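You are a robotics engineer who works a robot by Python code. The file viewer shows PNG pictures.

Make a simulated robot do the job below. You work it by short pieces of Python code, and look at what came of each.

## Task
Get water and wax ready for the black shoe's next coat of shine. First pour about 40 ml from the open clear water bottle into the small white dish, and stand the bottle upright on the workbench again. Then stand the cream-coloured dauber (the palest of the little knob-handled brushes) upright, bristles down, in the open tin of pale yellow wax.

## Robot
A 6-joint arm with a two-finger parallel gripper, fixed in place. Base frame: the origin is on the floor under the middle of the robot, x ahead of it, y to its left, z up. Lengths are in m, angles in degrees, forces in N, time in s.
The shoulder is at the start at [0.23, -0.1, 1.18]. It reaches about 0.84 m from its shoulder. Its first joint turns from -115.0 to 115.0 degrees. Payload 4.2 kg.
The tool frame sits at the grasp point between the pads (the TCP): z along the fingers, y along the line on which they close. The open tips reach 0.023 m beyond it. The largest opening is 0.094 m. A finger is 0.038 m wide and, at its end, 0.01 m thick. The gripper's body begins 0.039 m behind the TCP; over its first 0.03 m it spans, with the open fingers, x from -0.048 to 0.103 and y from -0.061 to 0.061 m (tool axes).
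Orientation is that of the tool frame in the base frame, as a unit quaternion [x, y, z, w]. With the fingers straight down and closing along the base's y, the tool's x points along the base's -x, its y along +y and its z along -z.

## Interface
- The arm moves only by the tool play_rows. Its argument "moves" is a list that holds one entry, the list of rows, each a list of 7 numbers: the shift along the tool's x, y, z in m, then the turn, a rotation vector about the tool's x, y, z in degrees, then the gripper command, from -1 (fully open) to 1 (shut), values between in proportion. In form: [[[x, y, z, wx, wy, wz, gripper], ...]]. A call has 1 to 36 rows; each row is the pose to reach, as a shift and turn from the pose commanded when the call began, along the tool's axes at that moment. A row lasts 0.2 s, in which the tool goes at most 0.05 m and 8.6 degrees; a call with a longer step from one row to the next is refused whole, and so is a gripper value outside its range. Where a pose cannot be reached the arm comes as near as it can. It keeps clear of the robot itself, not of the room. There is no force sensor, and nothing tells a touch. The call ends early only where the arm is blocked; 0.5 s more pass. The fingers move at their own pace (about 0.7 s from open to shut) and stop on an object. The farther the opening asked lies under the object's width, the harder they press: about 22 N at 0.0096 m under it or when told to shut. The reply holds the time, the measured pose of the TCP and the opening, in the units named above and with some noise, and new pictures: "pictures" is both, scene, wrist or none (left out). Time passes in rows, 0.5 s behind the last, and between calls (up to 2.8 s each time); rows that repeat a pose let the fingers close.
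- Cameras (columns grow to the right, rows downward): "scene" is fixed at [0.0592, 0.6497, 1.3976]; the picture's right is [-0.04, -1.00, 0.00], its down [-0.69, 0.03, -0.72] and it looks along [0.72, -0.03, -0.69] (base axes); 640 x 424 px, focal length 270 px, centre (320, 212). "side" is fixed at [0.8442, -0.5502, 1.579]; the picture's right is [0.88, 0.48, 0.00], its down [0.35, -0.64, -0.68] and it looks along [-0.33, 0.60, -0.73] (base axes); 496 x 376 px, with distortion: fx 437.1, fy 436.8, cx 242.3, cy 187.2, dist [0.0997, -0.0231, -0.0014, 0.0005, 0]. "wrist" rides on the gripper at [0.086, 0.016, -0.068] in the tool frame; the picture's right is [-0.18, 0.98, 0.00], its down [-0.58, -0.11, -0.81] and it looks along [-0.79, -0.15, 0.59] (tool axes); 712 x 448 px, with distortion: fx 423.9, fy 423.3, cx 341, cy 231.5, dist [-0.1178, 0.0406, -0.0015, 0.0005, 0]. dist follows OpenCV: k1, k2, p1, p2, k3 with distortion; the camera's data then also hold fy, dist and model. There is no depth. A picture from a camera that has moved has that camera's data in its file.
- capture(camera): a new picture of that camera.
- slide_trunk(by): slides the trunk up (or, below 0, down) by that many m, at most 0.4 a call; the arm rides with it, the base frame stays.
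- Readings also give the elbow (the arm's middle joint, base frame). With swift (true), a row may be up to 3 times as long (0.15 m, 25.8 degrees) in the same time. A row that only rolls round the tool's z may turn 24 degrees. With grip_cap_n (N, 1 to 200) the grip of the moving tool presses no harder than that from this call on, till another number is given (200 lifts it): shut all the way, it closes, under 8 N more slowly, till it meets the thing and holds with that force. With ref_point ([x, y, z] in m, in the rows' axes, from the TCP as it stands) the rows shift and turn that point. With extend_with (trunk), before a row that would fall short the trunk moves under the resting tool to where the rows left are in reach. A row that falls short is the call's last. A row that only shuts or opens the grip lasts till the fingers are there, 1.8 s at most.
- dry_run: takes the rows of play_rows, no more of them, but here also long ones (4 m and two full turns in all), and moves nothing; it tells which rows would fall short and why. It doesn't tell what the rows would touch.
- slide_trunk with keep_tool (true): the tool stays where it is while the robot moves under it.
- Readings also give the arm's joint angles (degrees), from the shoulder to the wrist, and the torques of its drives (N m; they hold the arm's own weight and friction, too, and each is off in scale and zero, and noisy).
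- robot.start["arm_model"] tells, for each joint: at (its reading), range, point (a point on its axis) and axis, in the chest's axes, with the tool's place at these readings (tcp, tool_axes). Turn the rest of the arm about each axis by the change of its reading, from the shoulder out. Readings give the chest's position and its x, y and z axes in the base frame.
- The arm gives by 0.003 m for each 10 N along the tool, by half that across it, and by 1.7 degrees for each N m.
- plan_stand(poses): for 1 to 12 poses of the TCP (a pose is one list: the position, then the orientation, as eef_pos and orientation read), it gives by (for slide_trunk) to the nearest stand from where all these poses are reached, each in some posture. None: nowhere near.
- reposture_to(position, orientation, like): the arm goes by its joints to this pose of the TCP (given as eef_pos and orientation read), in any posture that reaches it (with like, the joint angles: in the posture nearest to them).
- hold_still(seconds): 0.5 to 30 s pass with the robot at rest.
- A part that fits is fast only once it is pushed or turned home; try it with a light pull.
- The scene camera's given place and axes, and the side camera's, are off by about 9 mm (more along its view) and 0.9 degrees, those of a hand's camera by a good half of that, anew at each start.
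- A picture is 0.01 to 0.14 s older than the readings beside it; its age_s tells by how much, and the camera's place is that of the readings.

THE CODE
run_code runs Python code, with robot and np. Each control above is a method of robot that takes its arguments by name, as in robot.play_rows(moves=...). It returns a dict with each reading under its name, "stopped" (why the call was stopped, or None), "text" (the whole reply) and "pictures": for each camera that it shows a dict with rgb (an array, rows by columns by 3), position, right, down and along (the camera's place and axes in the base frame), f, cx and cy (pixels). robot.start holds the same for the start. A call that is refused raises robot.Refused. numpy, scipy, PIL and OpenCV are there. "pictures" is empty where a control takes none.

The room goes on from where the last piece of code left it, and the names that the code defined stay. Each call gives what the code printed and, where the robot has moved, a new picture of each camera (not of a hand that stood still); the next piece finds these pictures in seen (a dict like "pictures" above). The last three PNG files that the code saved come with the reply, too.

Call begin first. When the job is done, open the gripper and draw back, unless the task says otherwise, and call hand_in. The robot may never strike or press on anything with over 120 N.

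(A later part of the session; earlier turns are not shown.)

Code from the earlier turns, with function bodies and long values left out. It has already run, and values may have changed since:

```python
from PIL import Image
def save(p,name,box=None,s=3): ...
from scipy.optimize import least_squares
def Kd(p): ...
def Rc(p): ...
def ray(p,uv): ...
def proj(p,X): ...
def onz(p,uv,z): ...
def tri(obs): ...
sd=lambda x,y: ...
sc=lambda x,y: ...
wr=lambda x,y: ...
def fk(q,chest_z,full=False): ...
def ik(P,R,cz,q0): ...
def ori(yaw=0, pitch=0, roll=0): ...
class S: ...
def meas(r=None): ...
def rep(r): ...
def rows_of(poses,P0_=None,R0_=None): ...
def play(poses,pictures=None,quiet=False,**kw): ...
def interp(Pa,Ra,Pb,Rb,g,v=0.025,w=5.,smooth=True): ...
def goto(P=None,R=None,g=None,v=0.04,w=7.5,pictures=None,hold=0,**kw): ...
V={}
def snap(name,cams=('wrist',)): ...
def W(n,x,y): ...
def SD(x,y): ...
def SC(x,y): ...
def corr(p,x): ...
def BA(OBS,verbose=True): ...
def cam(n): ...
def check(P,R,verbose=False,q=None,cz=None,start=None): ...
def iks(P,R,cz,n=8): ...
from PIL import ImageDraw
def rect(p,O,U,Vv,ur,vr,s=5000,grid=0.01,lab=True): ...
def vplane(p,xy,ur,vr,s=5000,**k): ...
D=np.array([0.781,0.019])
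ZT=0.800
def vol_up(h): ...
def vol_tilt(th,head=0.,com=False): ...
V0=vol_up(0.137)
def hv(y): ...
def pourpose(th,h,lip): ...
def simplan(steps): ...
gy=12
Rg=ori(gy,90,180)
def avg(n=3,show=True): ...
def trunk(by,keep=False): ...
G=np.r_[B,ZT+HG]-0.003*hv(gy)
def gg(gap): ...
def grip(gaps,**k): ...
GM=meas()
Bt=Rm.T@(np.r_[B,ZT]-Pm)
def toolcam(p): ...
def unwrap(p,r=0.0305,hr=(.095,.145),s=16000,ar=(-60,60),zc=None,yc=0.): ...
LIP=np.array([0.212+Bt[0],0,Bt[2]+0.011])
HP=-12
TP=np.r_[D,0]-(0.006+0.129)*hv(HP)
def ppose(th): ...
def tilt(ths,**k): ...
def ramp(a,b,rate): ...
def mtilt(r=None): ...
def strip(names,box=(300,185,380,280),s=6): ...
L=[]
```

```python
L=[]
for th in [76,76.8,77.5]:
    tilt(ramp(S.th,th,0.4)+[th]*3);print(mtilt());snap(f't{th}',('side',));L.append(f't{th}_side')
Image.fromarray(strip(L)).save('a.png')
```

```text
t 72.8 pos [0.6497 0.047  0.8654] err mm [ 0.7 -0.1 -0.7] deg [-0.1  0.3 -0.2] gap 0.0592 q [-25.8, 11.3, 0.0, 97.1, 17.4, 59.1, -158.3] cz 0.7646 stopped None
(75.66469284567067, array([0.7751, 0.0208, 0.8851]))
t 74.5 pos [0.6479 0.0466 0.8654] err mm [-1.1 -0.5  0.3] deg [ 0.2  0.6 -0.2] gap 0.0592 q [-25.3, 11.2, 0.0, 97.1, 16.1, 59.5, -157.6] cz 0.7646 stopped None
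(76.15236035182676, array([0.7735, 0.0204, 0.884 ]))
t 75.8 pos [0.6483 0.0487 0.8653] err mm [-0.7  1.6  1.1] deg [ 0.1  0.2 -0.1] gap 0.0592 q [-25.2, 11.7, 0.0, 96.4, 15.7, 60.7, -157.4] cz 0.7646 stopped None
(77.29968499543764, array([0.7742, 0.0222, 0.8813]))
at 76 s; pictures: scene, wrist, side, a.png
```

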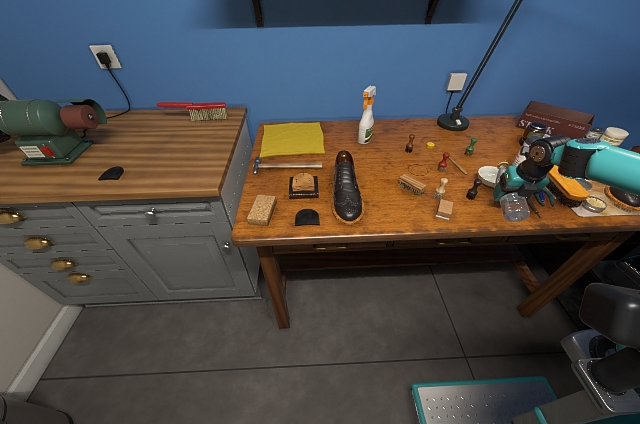

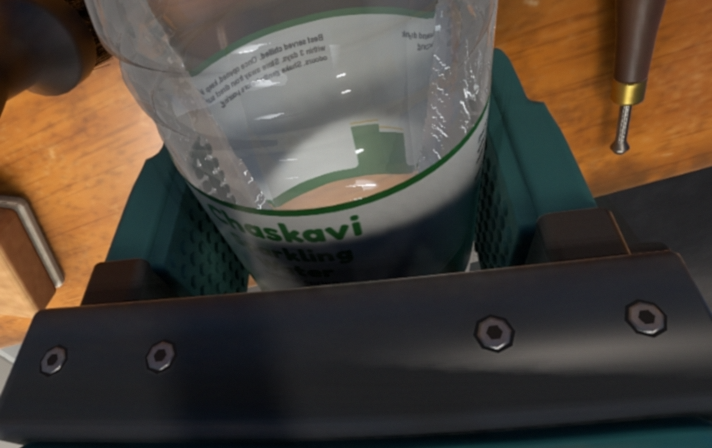

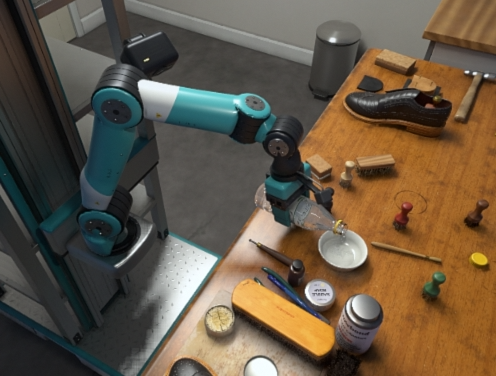

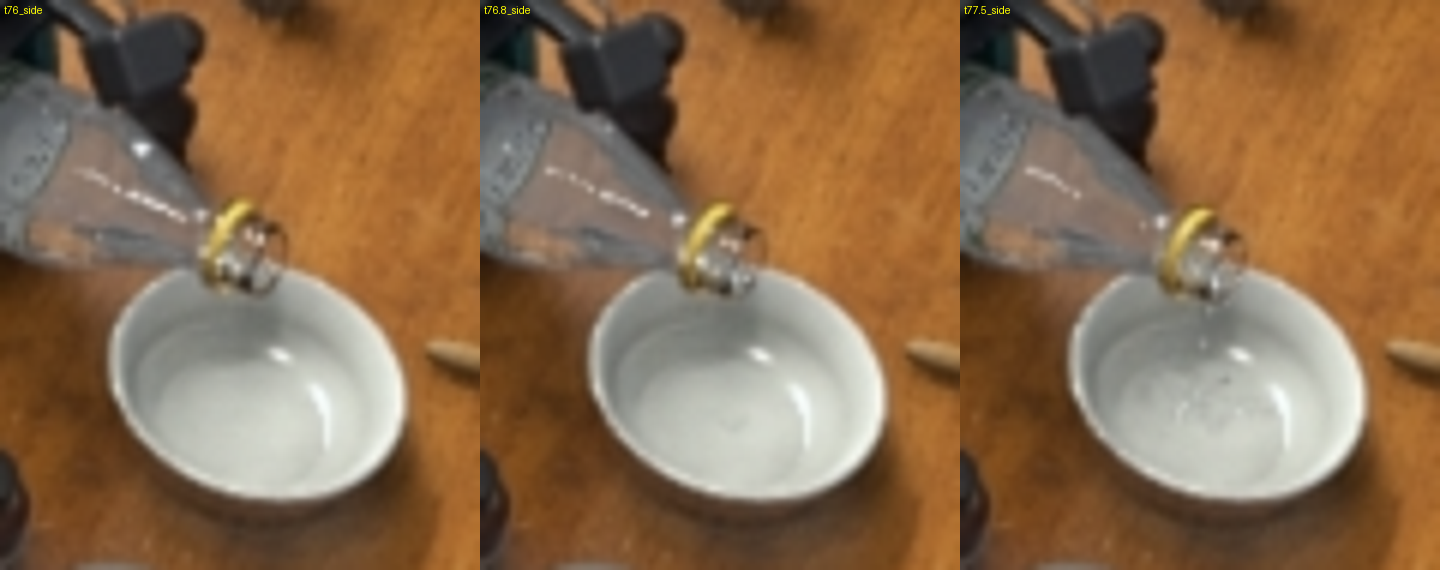

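```python
L=[]
tilt([77.8,78.1,78.2,78.2,78.2]);print(mtilt());snap('p1a',('side',));L.append('p1a_side')
tilt([78.2]*5);print(mtilt());snap('p1b',('side',));L.append('p1b_side')
tilt([77.5,76,74,72,70,70]);snap('p1c',('side',));L.append('p1c_side')
tilt(ramp(70,0,3.5)+[0,0]);robot.hold_still(seconds=2);avg(1);snap('m1',('wrist','side'))
Image.fromarray(strip(L)).save('a.png')
Image.fromarray(np.hstack([unwrap(V['18_wrist']),unwrap(V['m1_wrist'])])).save('b.png')
```

```text
t 81.0 pos [0.6489 0.0469 0.8644] err mm [-0.1 -0.2  1.1] deg [ 0.2  0.5 -0.1] gap 0.0592 q [-24.9, 12.0, 0.0, 96.1, 15.4, 61.2, -157.5] cz 0.7646 stopped None
(77.66387374824758, array([0.7749, 0.0204, 0.8796]))
t 82.8 pos [0.6489 0.0469 0.8645] err mm [-0.1 -0.2  1.2] deg [ 0.2  0.5 -0.1] gap 0.0592 q [-24.9, 11.9, 0.0, 96.1, 15.4, 61.2, -157.5] cz 0.7646 stopped None
(77.66387374824758, array([0.7749, 0.0204, 0.8797]))
t 85.0 pos [0.6489 0.0464 0.8756] err mm [-0.4 -0.6  1.6] deg [ 0.2  0.6 -0.1] gap 0.0592 q [-28.2, 8.9, 0.0, 99.8, 22.0, 53.2, -159.7] cz 0.7646 stopped None
t 92.3 pos [0.6622 0.0444 0.9254] err mm [-1.4  0.5  0.4] deg [0.  0.2 0.1] gap 0.0592 q [-44.1, 8.1, 0.0, 130.5, 59.7, -30.2, -139.5] cz 0.7646 stopped None
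avg [0.6622 0.0444 0.9254] sd mm [0. 0. 0.] rot sd [0. 0. 0.] err [-1.4223  0.4506  0.4   ] [-0.0503  0.3181  0.1732]
at 95 s; pictures: scene, wrist, side, a.png, b.png
```

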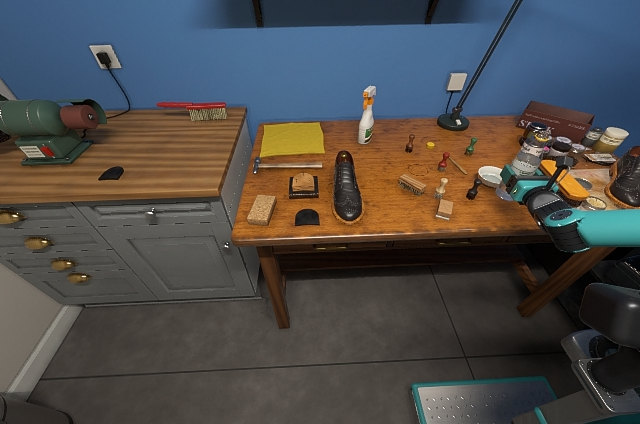

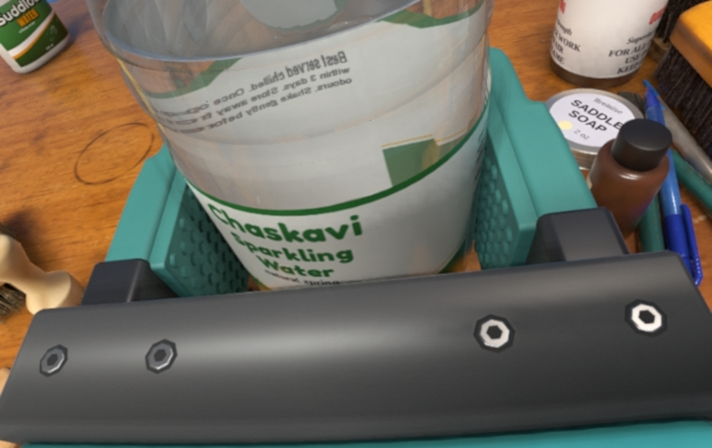

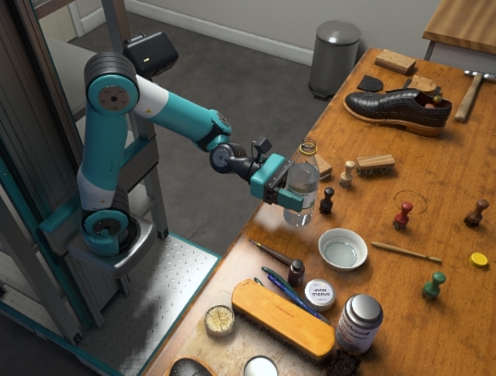

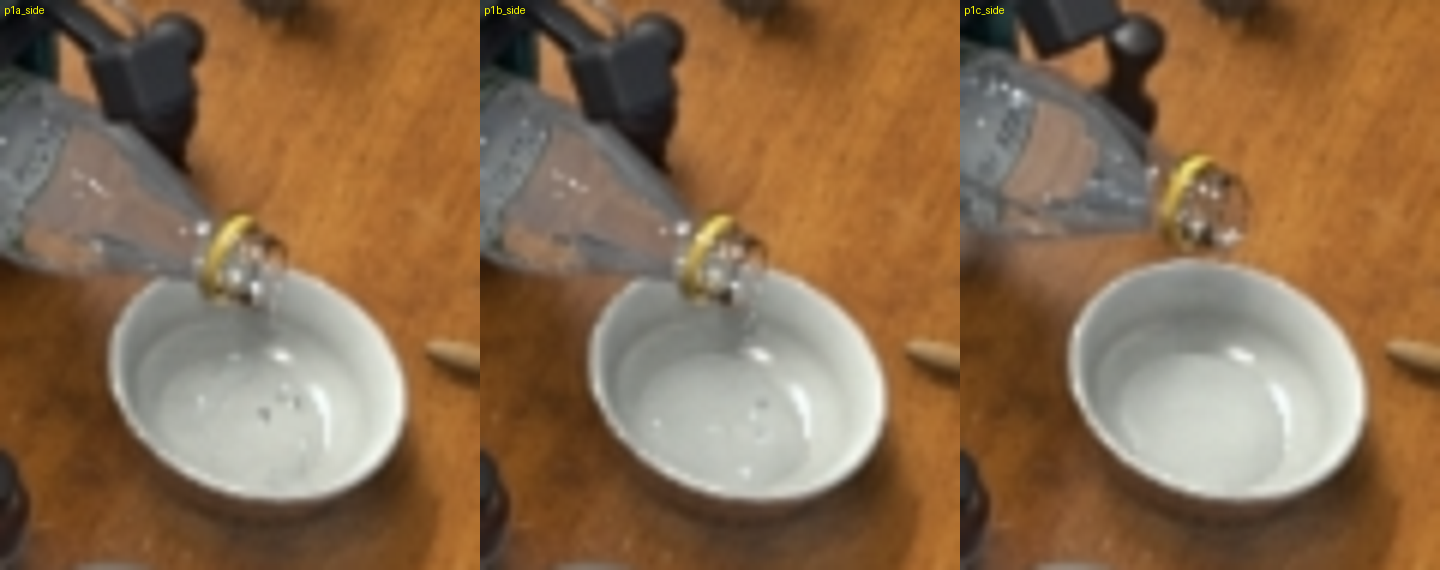

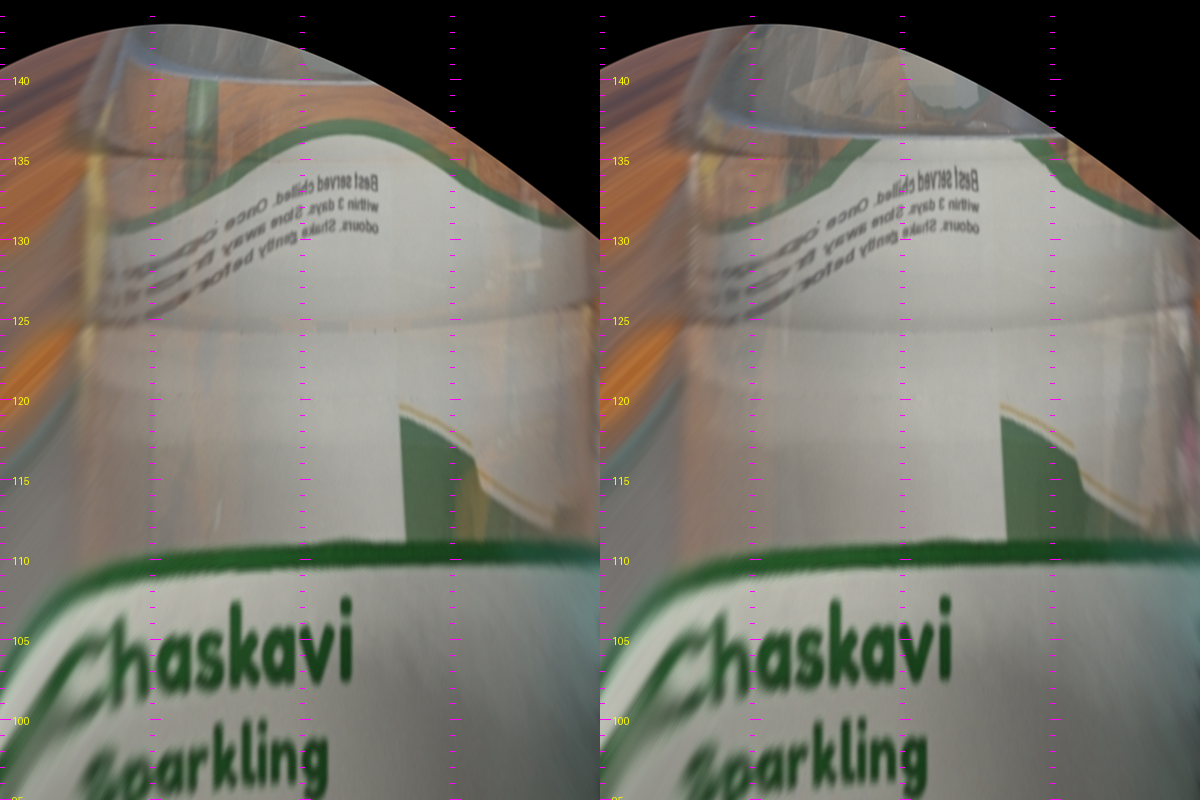

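```python
def pour(th,secs,name):
    L=[]
    tilt(ramp(0,72,3.4))
    tilt(ramp(72,th,1.0));t0=S.last['clock'];print(mtilt())
    while S.last['clock']-t0<secs-0.8:
        r=robot.hold_still(seconds=min(2.0,max(0.5,secs-(S.last['clock']-t0)-0.6)));S.last=r
        snap(f'{name}_{len(L)}',('side',));L.append(f'{name}_{len(L)}_side');print(r['clock'],mtilt())
    tilt([th-1,th-3,th-5.5,th-8,70,70]);print('held',S.last['clock']-t0-1.7)
    tilt(ramp(70,0,3.5)+[0,0]);robot.hold_still(seconds=2);avg(1);snap(name,('wrist','side'))
    Image.fromarray(strip(L[:3])).save('a.png')
    Image.fromarray(np.hstack([unwrap(V['18_wrist']),unwrap(V[name+'_wrist'])])).save('b.png')
pour(79.9,7,'m2')
```

```text
t 101.9 pos [0.6484 0.0469 0.8717] err mm [-0.6 -0.2  0.6] deg [-0.   0.4 -0.1] gap 0.0592 q [-27.5, 9.7, 0.0, 98.8, 20.8, 55.3, -159.4] cz 0.7646 stopped None
t 104.9 pos [0.6485 0.0482 0.8623] err mm [-0.5  1.1  1.2] deg [ 0.2  0.6 -0.1] gap 0.0592 q [-24.2, 12.5, 0.0, 95.7, 13.6, 62.4, -156.4] cz 0.7646 stopped None
(79.28665658848172, array([0.7748, 0.0216, 0.8738]))
107.2 (79.2748216865983, array([0.7747, 0.0215, 0.8741]))
109.9 (79.2748216865983, array([0.7747, 0.0215, 0.8741]))
112.0 (79.2748216865983, array([0.7747, 0.0215, 0.8741]))
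t 113.9 pos [0.6489 0.0478 0.8754] err mm [-0.4  0.8  1.4] deg [-0.   0.4 -0.1] gap 0.0592 q [-28.3, 9.1, 0.0, 99.4, 22.4, 53.5, -160.0] cz 0.7646 stopped None
held 7.3
t 121.1 pos [0.662  0.044  0.9247] err mm [-1.6  0.1 -0.3] deg [-0.1  0.2  0.1] gap 0.0592 q [-44.1, 8.1, 0.0, 130.5, 59.5, -30.2, -139.7] cz 0.7646 stopped None
avg [0.662  0.044  0.9248] sd mm [0. 0. 0.] rot sd [0. 0. 0.] err [-1.6223  0.0506 -0.2   ] [-0.0503  0.1619  0.0057]
at 124 s; pictures: scene, wrist, side, a.png, b.png
```

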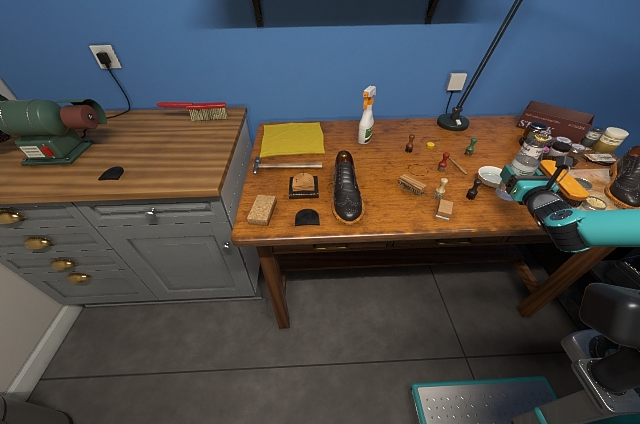

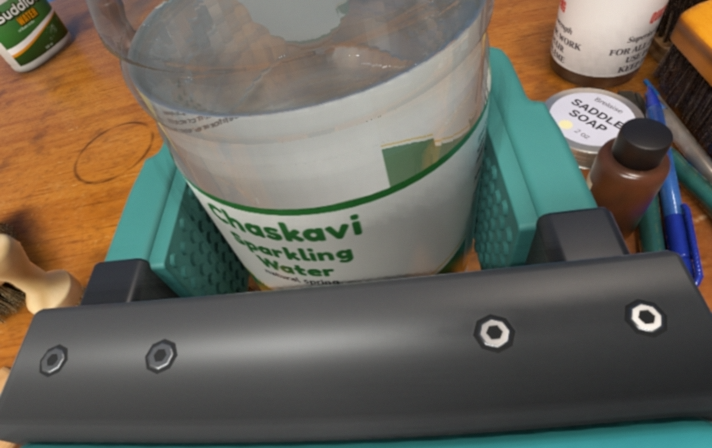

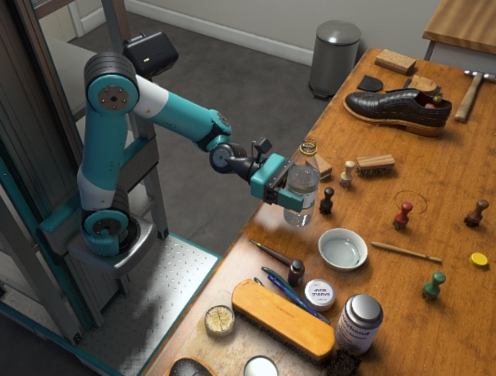

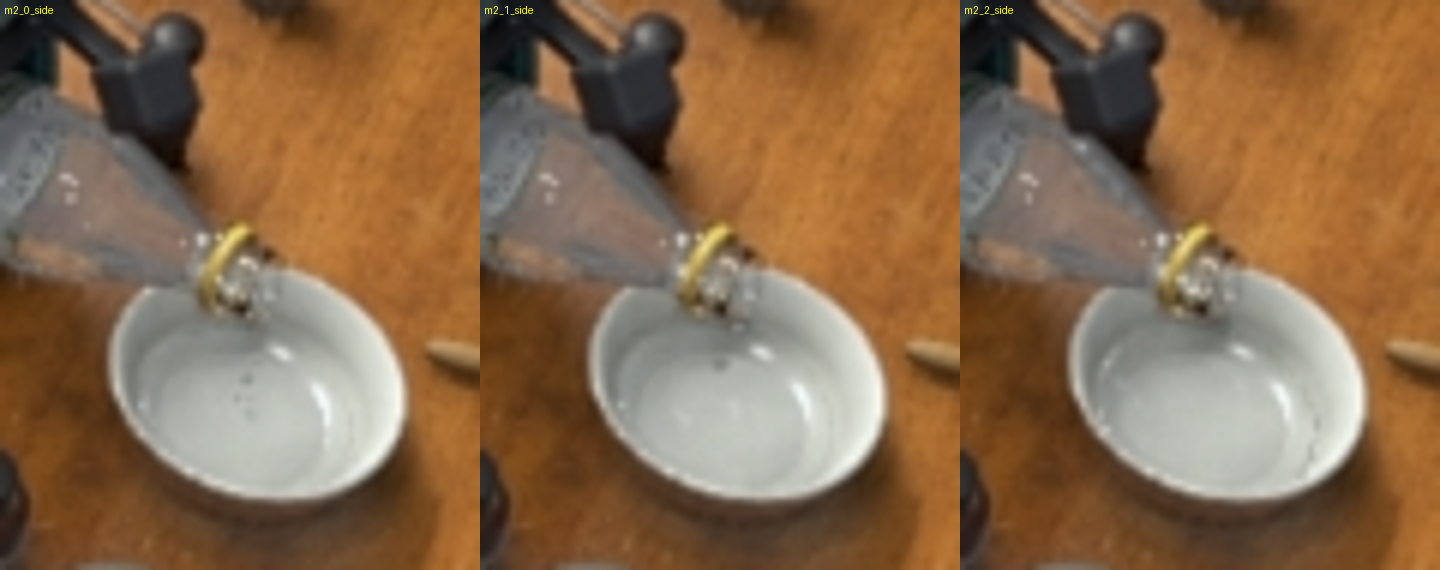

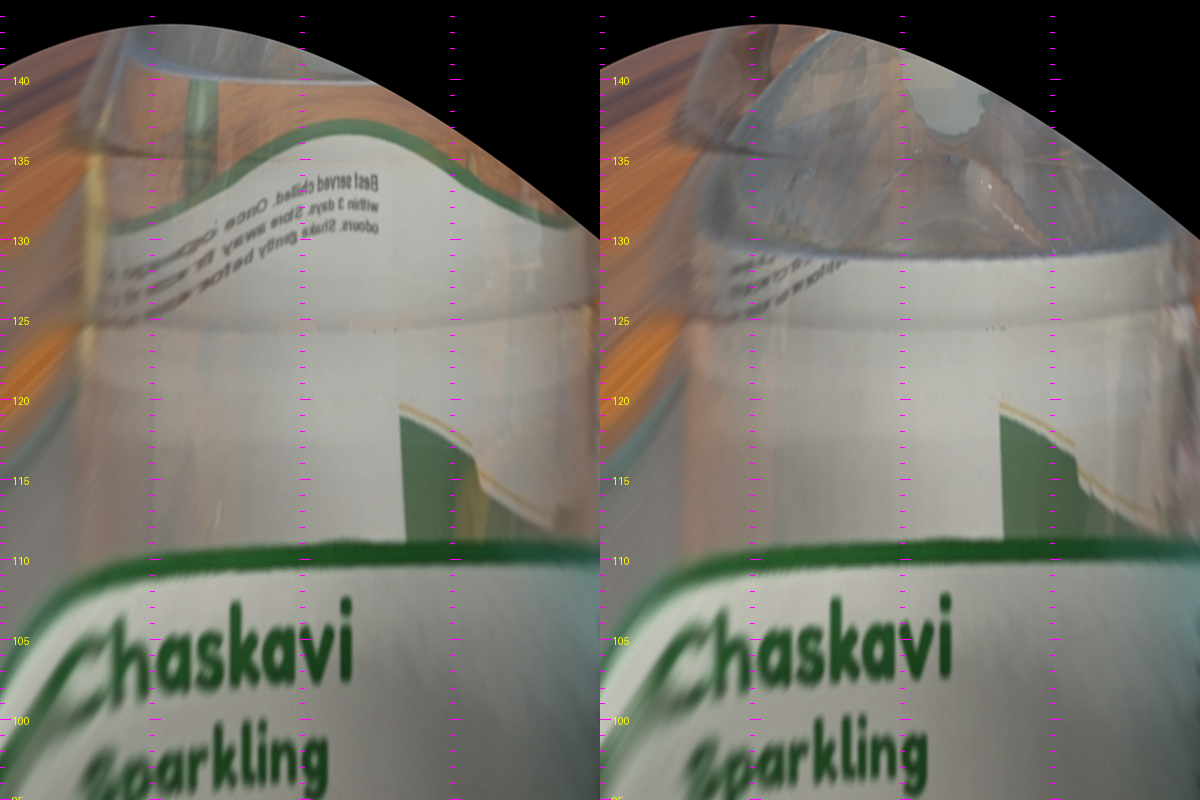

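```python
def pour2(th,vnow,vgoal,name,k=0.04):
    tilt(ramp(0,72,3.4))
    tilt(ramp(72,th,1.0));t0=S.last['clock'];a=mtilt()[0]
    st=V0-vol_tilt(a);h0=(st-vnow)/9.4;h1=max((st-vgoal)/9.4,1.0)
    secs=float(np.clip((1/h1-1/h0)/k-0.9,0.5,9));print('tilt',a,'static',st,'secs',secs)
    if secs>0.9: S.last=robot.hold_still(seconds=max(0.5,secs-0.35));print(mtilt())
    tilt([th-1,th-3,th-5.5,th-8,70,70]);print('held',S.last['clock']-t0-1.7)
    tilt(ramp(70,0,3.5)+[0,0]);robot.hold_still(seconds=2);avg(1);snap(name,('wrist','side'))
    Image.fromarray(np.hstack([unwrap(V['18_wrist']),unwrap(V[name+'_wrist'])])).save('b.png')
pour2(80.55,29.5,40,'m3')
save(V['m3_side'],'a.png',(240,170,400,300),6)
```

```text
t 130.7 pos [0.6478 0.0461 0.8711] err mm [-1.2 -1.   0. ] deg [ 0.   0.5 -0.1] gap 0.0592 q [-27.5, 9.6, 0.0, 99.0, 20.8, 55.1, -159.5] cz 0.7646 stopped None
t 134.1 pos [0.6485 0.0475 0.8621] err mm [-0.5  0.4  1.9] deg [-0.3  0.4 -0.3] gap 0.0592 q [-23.8, 12.9, 0.0, 95.1, 13.1, 63.5, -156.6] cz 0.7646 stopped None
tilt 80.15735087717091 static 61.039255428662784 secs 2.8185648408913098
(80.15735087717091, array([0.7752, 0.0212, 0.8714]))
t 138.5 pos [0.6488 0.0467 0.873 ] err mm [-0.5 -0.3 -1. ] deg [-0.1  0.4 -0.2] gap 0.0592 q [-28.2, 9.2, 0.0, 99.5, 22.3, 53.4, -160.1] cz 0.7646 stopped None
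held 2.7000000000000055
t 145.6 pos [0.6638 0.0442 0.9261] err mm [0.2 0.3 1.1] deg [-0.1  0.3  0.1] gap 0.0592 q [-44.0, 8.1, 0.0, 130.2, 59.5, -30.1, -139.9] cz 0.7646 stopped None
avg [0.6638 0.0442 0.9261] sd mm [0. 0. 0.] rot sd [0. 0. 0.] err [0.1777 0.2506 1.1   ] [-0.3741  0.3237  0.0113]
at 148 s; pictures: scene, wrist, side, b.png, a.png
```

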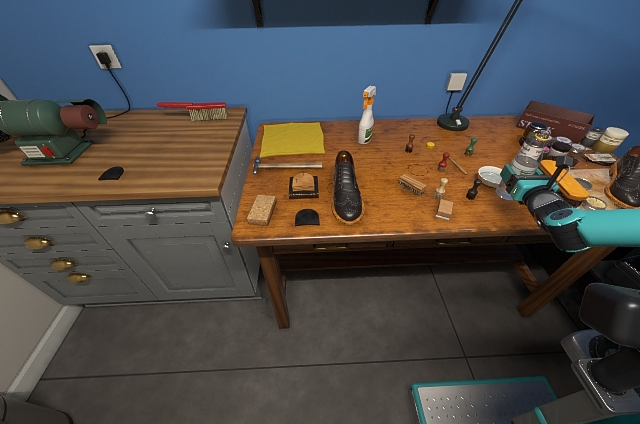

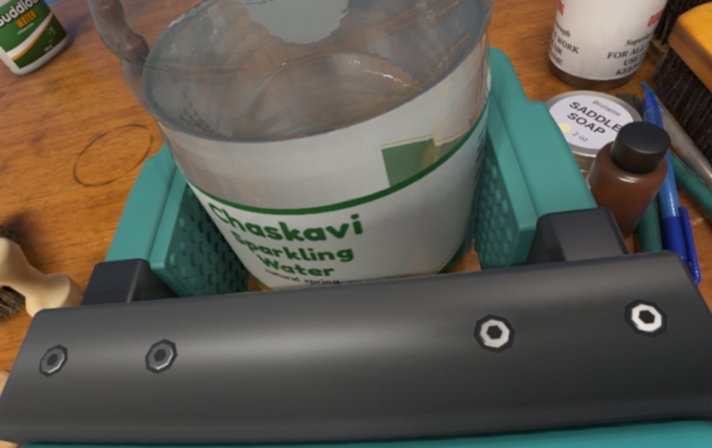

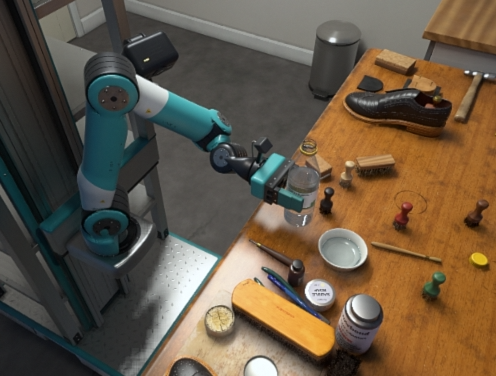

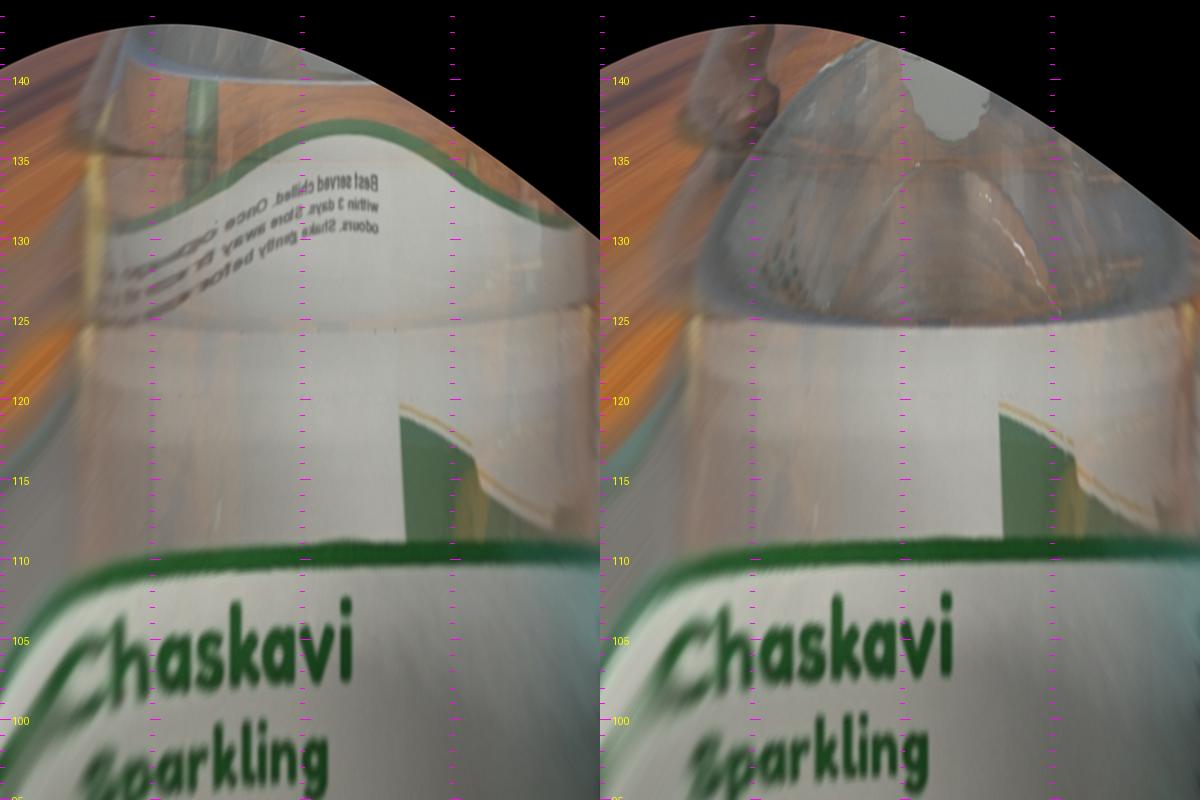

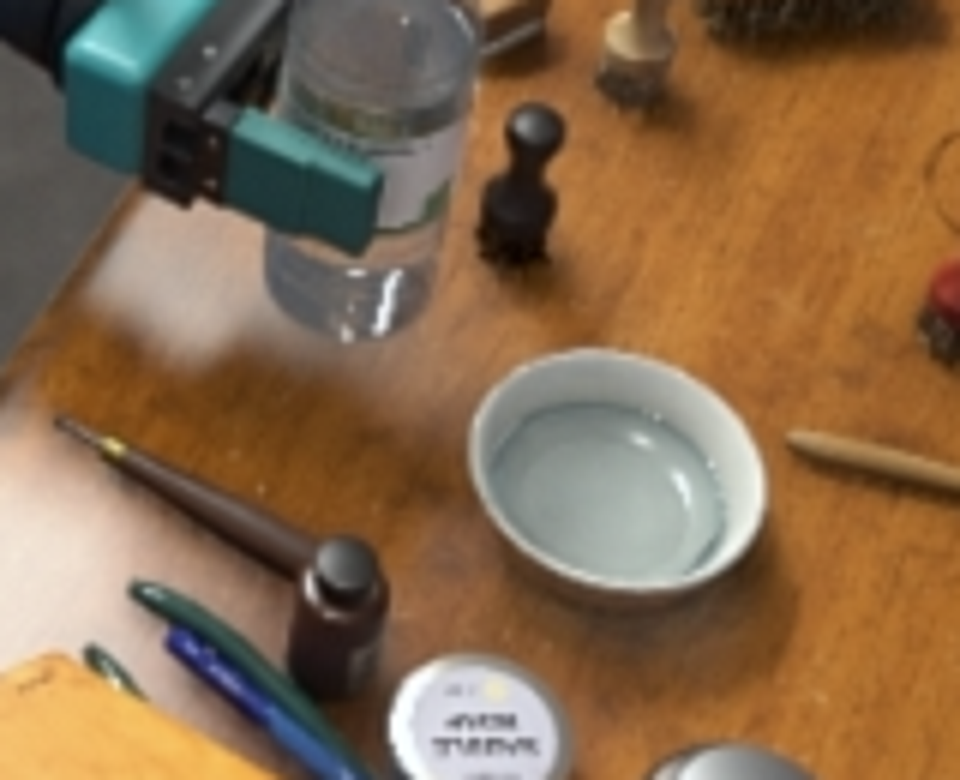

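```python
goto(G+[0,0,0.043],Rg,v=0.015,w=3)
goto(G+[0,0,0.006],Rg,v=0.008,hold=1)
goto(G+[0,0,-0.001],Rg,v=0.002,hold=2)
print(GM[0],S.last['joint torques']);snap('20');
```

```text
t 150.4 pos [0.6279 0.1269 0.9246] err mm [-1.2  0.  -0.4] deg [-0.2  0.4 -0. ] gap 0.0592 q [-51.9, 5.9, 0.0, 131.9, 51.6, -35.0, -144.5] cz 0.7646 stopped None
t 152.3 pos [0.6274 0.1284 0.889 ] err mm [-1.7  1.5  1. ] deg [-0.2  0.6 -0.1] gap 0.0592 q [-53.2, 12.1, 0.0, 135.2, 58.8, -39.6, -134.0] cz 0.7646 stopped None
t 154.0 pos [0.6294 0.1265 0.883 ] err mm [ 0.3 -0.4  2. ] deg [ 0.   0.3 -0. ] gap 0.0592 q [-53.1, 13.3, 0.0, 135.5, 59.8, -40.4, -132.3] cz 0.7647 stopped None
[0.6299 0.1271 0.883 ] [0.2, -10.38, 0.14, -6.15, 1.1, -0.32, 0.03]
at 154 s; pictures: scene, wrist, side
```

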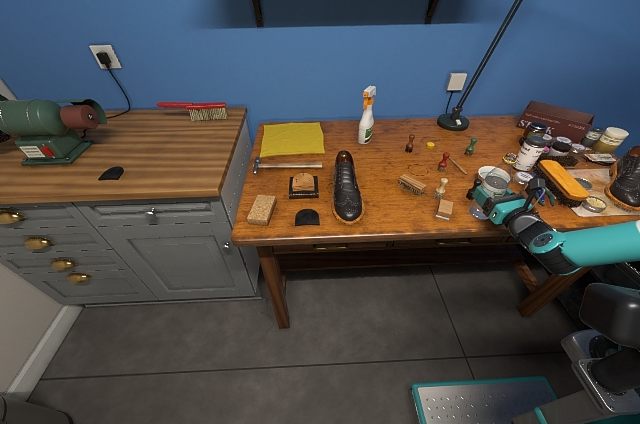

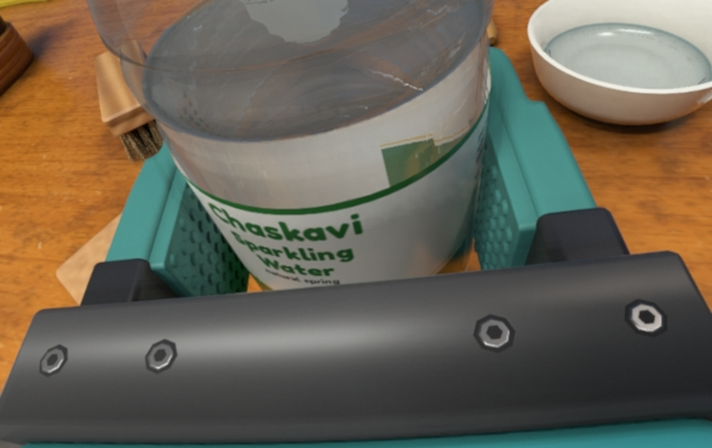

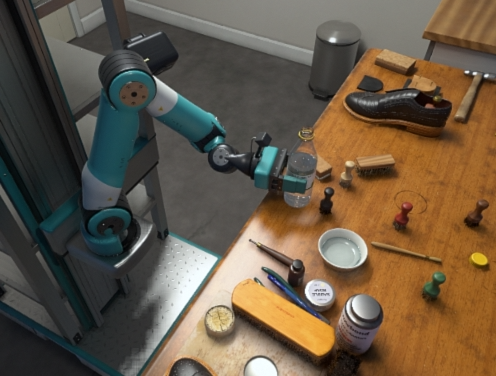

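```python
grip([0.045,0.052,0.057,0.061,0.066,0.072,0.08,0.0944,0.0944]);snap('21')
goto(G-0.056*hv(gy)+[0,0,0.001],Rg,v=0.012,hold=1)
trunk(0.073);snap('22')
save(V['21_wrist'],'a.png',(0,0,712,320),2)
```

```text
t 156.8 pos [0.6299 0.1278 0.881 ] err mm [0.8 0.9 0. ] deg [-0.1  0.3  0. ] gap 0.0933 q [-53.0, 13.5, 0.0, 135.5, 59.8, -40.5, -132.2] cz 0.7646 stopped None
t 158.7 pos [0.5736 0.1164 0.8816] err mm [-0.7  1.2 -1.4] deg [ 0.   0.3 -0. ] gap 0.0933 q [-63.4, 10.2, 0.0, 145.6, 72.3, -34.8, -119.7] cz 0.7646 stopped None
t 160.2 pos [0.5734 0.1157 0.9556] err mm [-0.9  0.5 -0.4] deg [ 0.   0.4 -0. ] gap 0.0933 q [-63.4, 9.4, 0.0, 145.4, 71.6, -34.5, -120.9] cz 0.8332 stopped None
at 160 s; pictures: scene, wrist, side, a.png
```

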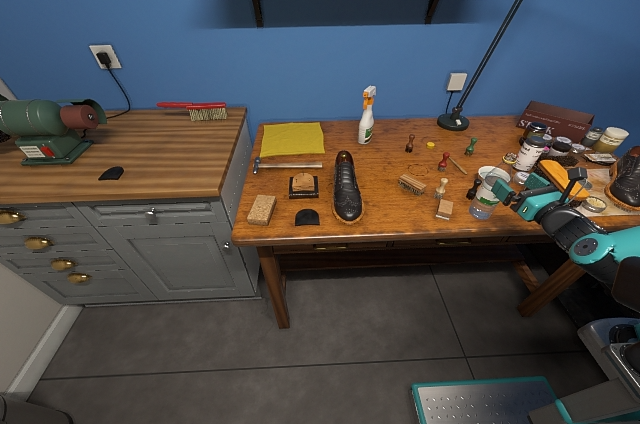

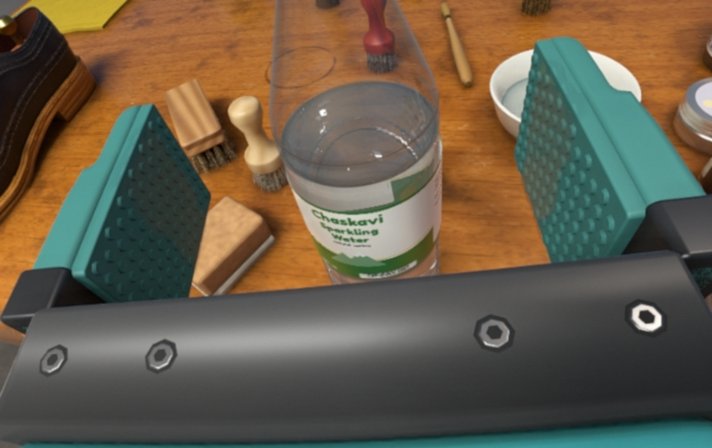

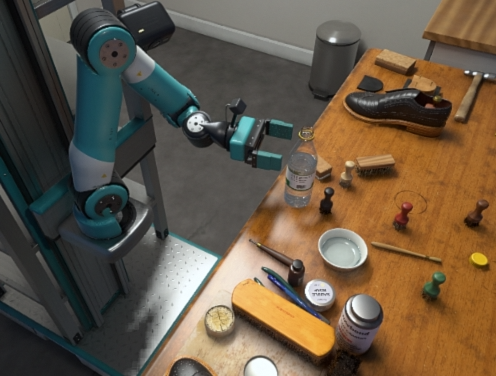

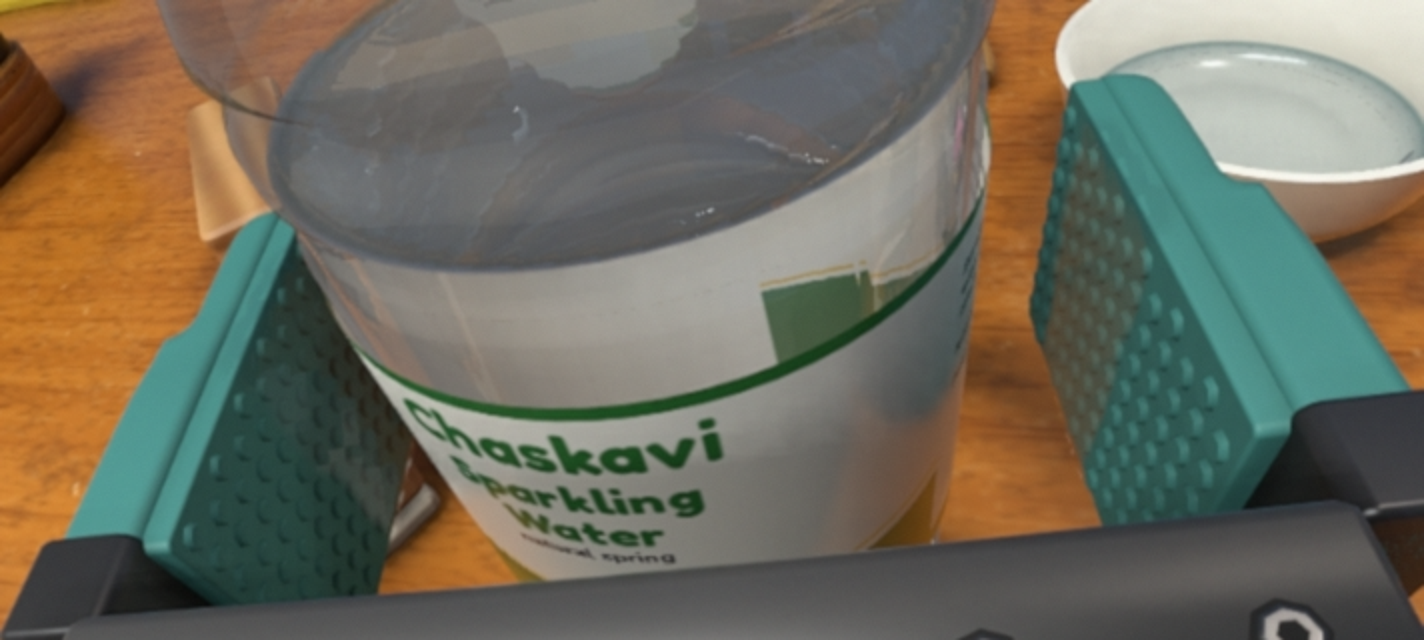

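```python
trunk(0.35)
steps=[([0.62,0.05,1.24],ori(-3,55,180)),([0.60,0.0,1.17],ori(-10,20,180)),([0.58,-0.03,1.13],ori(120,0)),([0.60,-0.02,1.12],ori(10,-5))]
simplan(steps)
for P,R in steps: goto(P,R)
goto([0.62,0.0,1.12],ori(10,-5),hold=3);snap('23');
save(V['23_wrist'],'a.png',(200,0,520,200),4)
```

```text
t 164.9 pos [0.5734 0.1143 1.3052] err mm [-0.9 -0.9 -0.8] deg [-0.1  0.3  0.1] gap 0.0933 q [-63.4, 9.9, 0.0, 145.6, 72.1, -34.6, -120.0] cz 1.1845 stopped None
[0.62 0.05 1.24] [ -41.    4.  133.   35.   -2. -150.] 0.0 [[0.27, -0.06, 1.53], [0.41, 0.06, 1.39], [0.48, 0.06, 1.34]]
[0.6  0.   1.17] [ -22.    8.  127.   12.   28. -155.] 0.0 [[0.31, -0.07, 1.53], [0.49, 0.0, 1.39], [0.54, 0.01, 1.34]]
[ 0.58 -0.03  1.13] [ -11.   14.  124.   -0.   42. -109.] 0.0 [[0.35, -0.08, 1.51], [0.53, -0.04, 1.36], [0.58, -0.03, 1.31]]
[ 0.6  -0.02  1.12] [-12.  20. 117.  -0.  48.   2.] 0.0 [[0.38, -0.07, 1.5], [0.56, -0.03, 1.35], [0.62, -0.02, 1.3]]
t 166.9 pos [0.621  0.0506 1.2411] err mm [1.  0.6 1.1] deg [ 0.1  0.6 -0.4] gap 0.0933 q [-41.5, 3.8, 0.0, 133.1, 35.4, -2.5, -149.5] cz 1.1844 stopped None
t 168.9 pos [0.5987 0.0011 1.1709] err mm [-1.3  1.1  0.9] deg [-0.2  0.4 -0. ] gap 0.0933 q [-22.8, 7.6, 0.0, 126.8, 12.4, 27.8, -154.8] cz 1.1844 stopped None
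t 171.7 pos [ 0.5806 -0.0306  1.1309] err mm [ 0.6 -0.6  0.9] deg [0.4 0.3 0. ] gap 0.0933 q [-11.3, 14.4, 0.0, 124.1, 0.1, 41.1, -108.7] cz 1.1844 stopped None
t 176.7 pos [ 0.6016 -0.0197  1.1201] err mm [1.6 0.3 0.1] deg [-0.  -0.6  0.2] gap 0.0933 q [-12.0, 20.4, 0.0, 117.0, -0.2, 46.9, 2.3] cz 1.1844 stopped None
t 177.7 pos [ 0.6223 -0.0002  1.1229] err mm [ 2.3 -0.2  2.9] deg [-0.  -0.6  0.2] gap 0.0933 q [-14.2, 23.3, 0.0, 111.6, -0.5, 49.4, 4.6] cz 1.1844 stopped None
at 178 s; pictures: scene, wrist, side, a.png
```

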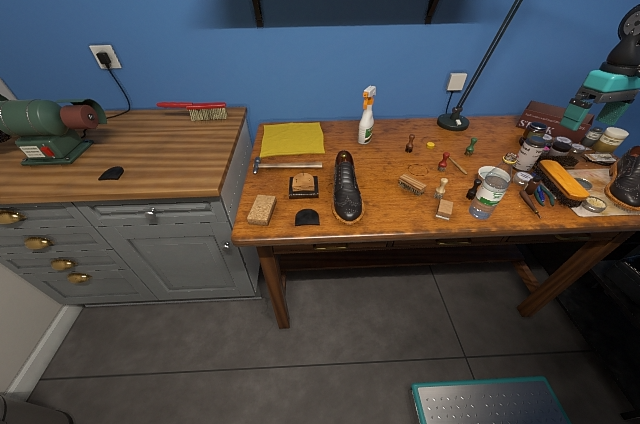

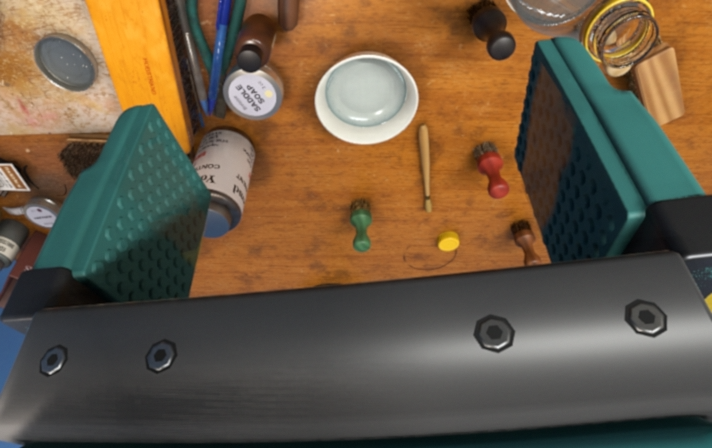

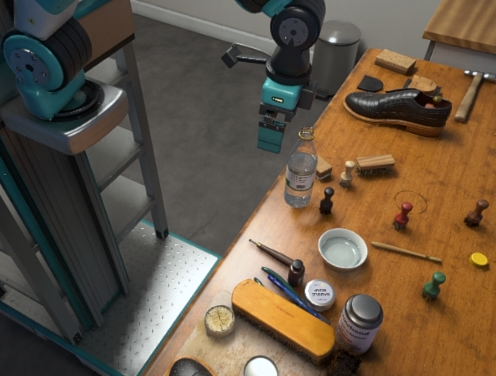

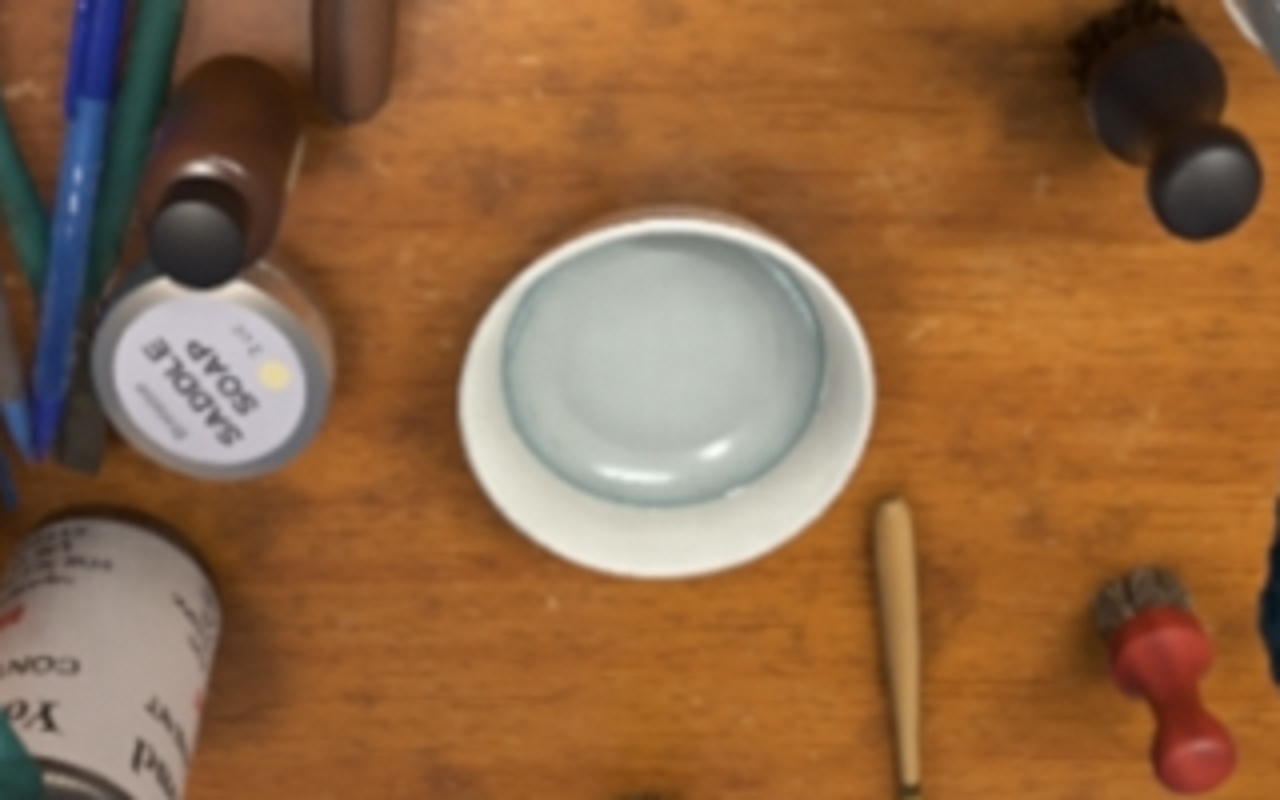

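```python
c=cam('23_wrist')
cv=lambda L:[(200+(x+.5)/4-.5,(y+.5)/4-.5) for x,y in L]
rim=cv([(458,405),(876,395),(675,216),(665,579),(520,277),(825,290),(520,527),(812,520)])
wat=cv([(502,360),(826,350),(668,508),(550,463),(780,463),(530,290),(800,282)])
def circ(pts_,z):
    Q=np.array([onz(c,p,z)[:2] for p in pts_]);s=least_squares(lambda x:np.linalg.norm(Q-x[:2],axis=1)-x[2],[*Q.mean(0),.04]);return s.x
cr=circ(rim,0.833);print('rim',cr)
for z in [0.811,0.813,0.815,0.817]: print(z,circ(wat,z))
K=np.array([0.7156,0.2277])
Rk=ori(-45,0)
steps=[([0.64,0.15,1.14],ori(-20,0)),([0.66,0.285,1.08],Rk),([0.66,0.285,0.96],Rk)]
simplan(steps)
for P,R in steps: goto(P,R)
avg(1);snap('24');
```

```text
rim [0.7806 0.0172 0.0504]
0.811 [0.783  0.018  0.0411]
0.813 [0.7818 0.0179 0.0409]
0.815 [0.7805 0.0178 0.0407]
0.817 [0.7793 0.0177 0.0404]
[0.64 0.15 1.14] [-31.  30.  96.  -0.  54.  51.] 0.0 [[0.41, 0.01, 1.47], [0.59, 0.12, 1.36], [0.64, 0.15, 1.32]]
[0.66  0.285 1.08 ] [-42.  50.  70.  -0.  60.  87.] 0.0 [[0.45, 0.09, 1.38], [0.61, 0.24, 1.29], [0.66, 0.29, 1.26]]
[0.66  0.285 0.96 ] [-42.  61.  71.  -0.  47.  87.] 0.0 [[0.47, 0.12, 1.32], [0.62, 0.25, 1.19], [0.66, 0.29, 1.14]]
t 179.5 pos [0.6393 0.1491 1.1407] err mm [-0.7 -0.9  0.7] deg [-0.1 -0.5  0. ] gap 0.0933 q [-31.6, 30.0, 0.0, 96.0, 0.6, 53.6, 51.2] cz 1.1844 stopped None
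t 181.1 pos [0.6612 0.2821 1.0794] err mm [ 1.2 -2.9 -0.6] deg [-0.2 -0.5  0. ] gap 0.0933 q [-42.0, 49.9, 0.0, 70.8, 1.2, 59.2, 85.9] cz 1.1844 stopped None
t 182.5 pos [0.6625 0.2843 0.96  ] err mm [ 2.5 -0.7  0. ] deg [-0.1 -0.6 -0.1] gap 0.0933 q [-42.0, 61.5, 0.0, 71.1, 0.8, 47.3, 86.2] cz 1.1844 stopped None
avg [0.6625 0.2843 0.9604] sd mm [0. 0. 0.] rot sd [0. 0. 0.] err [ 2.5 -0.7  0.4] [-0.1134 -0.5733 -0.0776]
at 183 s; pictures: scene, wrist, side
```

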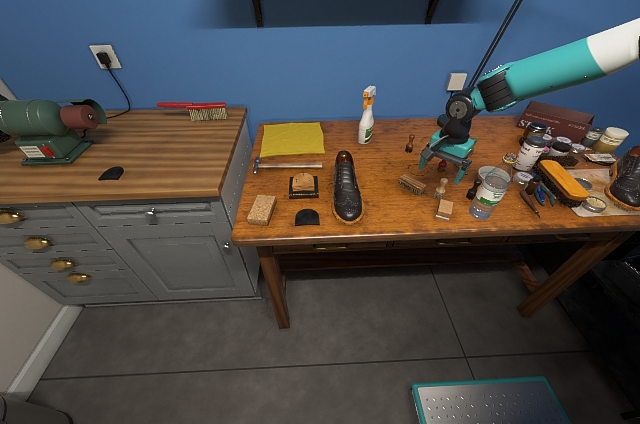

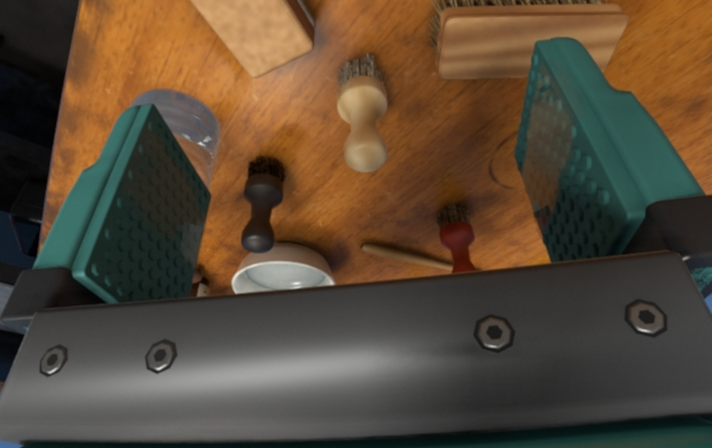

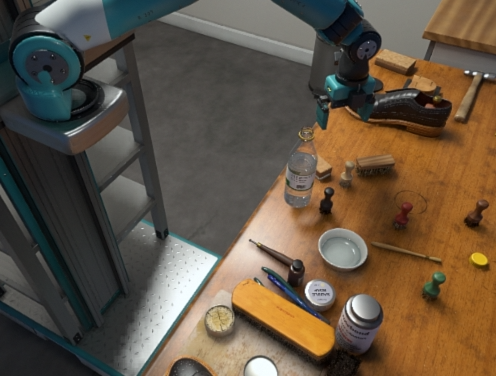

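```python
S.P,S.R=meas()
ims=[vplane(cam(n),K,(-.025,.025),(.78,.89),7000,grid=0.005) for n in ['24_wrist','22_wrist','12_wrist']]
Image.fromarray(np.hstack(ims)).save('a.png')
T=np.array([0.6335,-0.2357])
Image.fromarray(np.hstack([rect(cam(n),np.array([0,0,0.822]),np.array([1.,0,0]),np.array([0,1.,0]),(.595,.675),(-.275,-.195),8000) for n in ['6_wrist','7_wrist']])).save('b.png')
print(tri([(cam('24_wrist'),(365.5,151)),(cam('11_wrist'),(284,189)),(cam('22_wrist'),(245.5,112)),(cam('3_wrist'),(478,82))]))
for n in ['24_wrist','22_wrist','12_wrist','6_wrist','7_wrist']: print(n,cam(n)['position'])
```

```text
(array([0.7159, 0.2291, 0.8653]), [array([0.1, 1.2]), array([0.5, 0.2]), array([0.2, 0.2]), array([ 0.8, -0.6])])
24_wrist [0.6161 0.3481 1.0247]
22_wrist [0.5108 0.0889 1.0302]
12_wrist [0.5058 0.0874 1.031 ]
6_wrist [ 0.5688 -0.2364  1.1286]
7_wrist [ 0.4433 -0.2073  1.0889]
at 183 s; pictures: a.png, b.png
```

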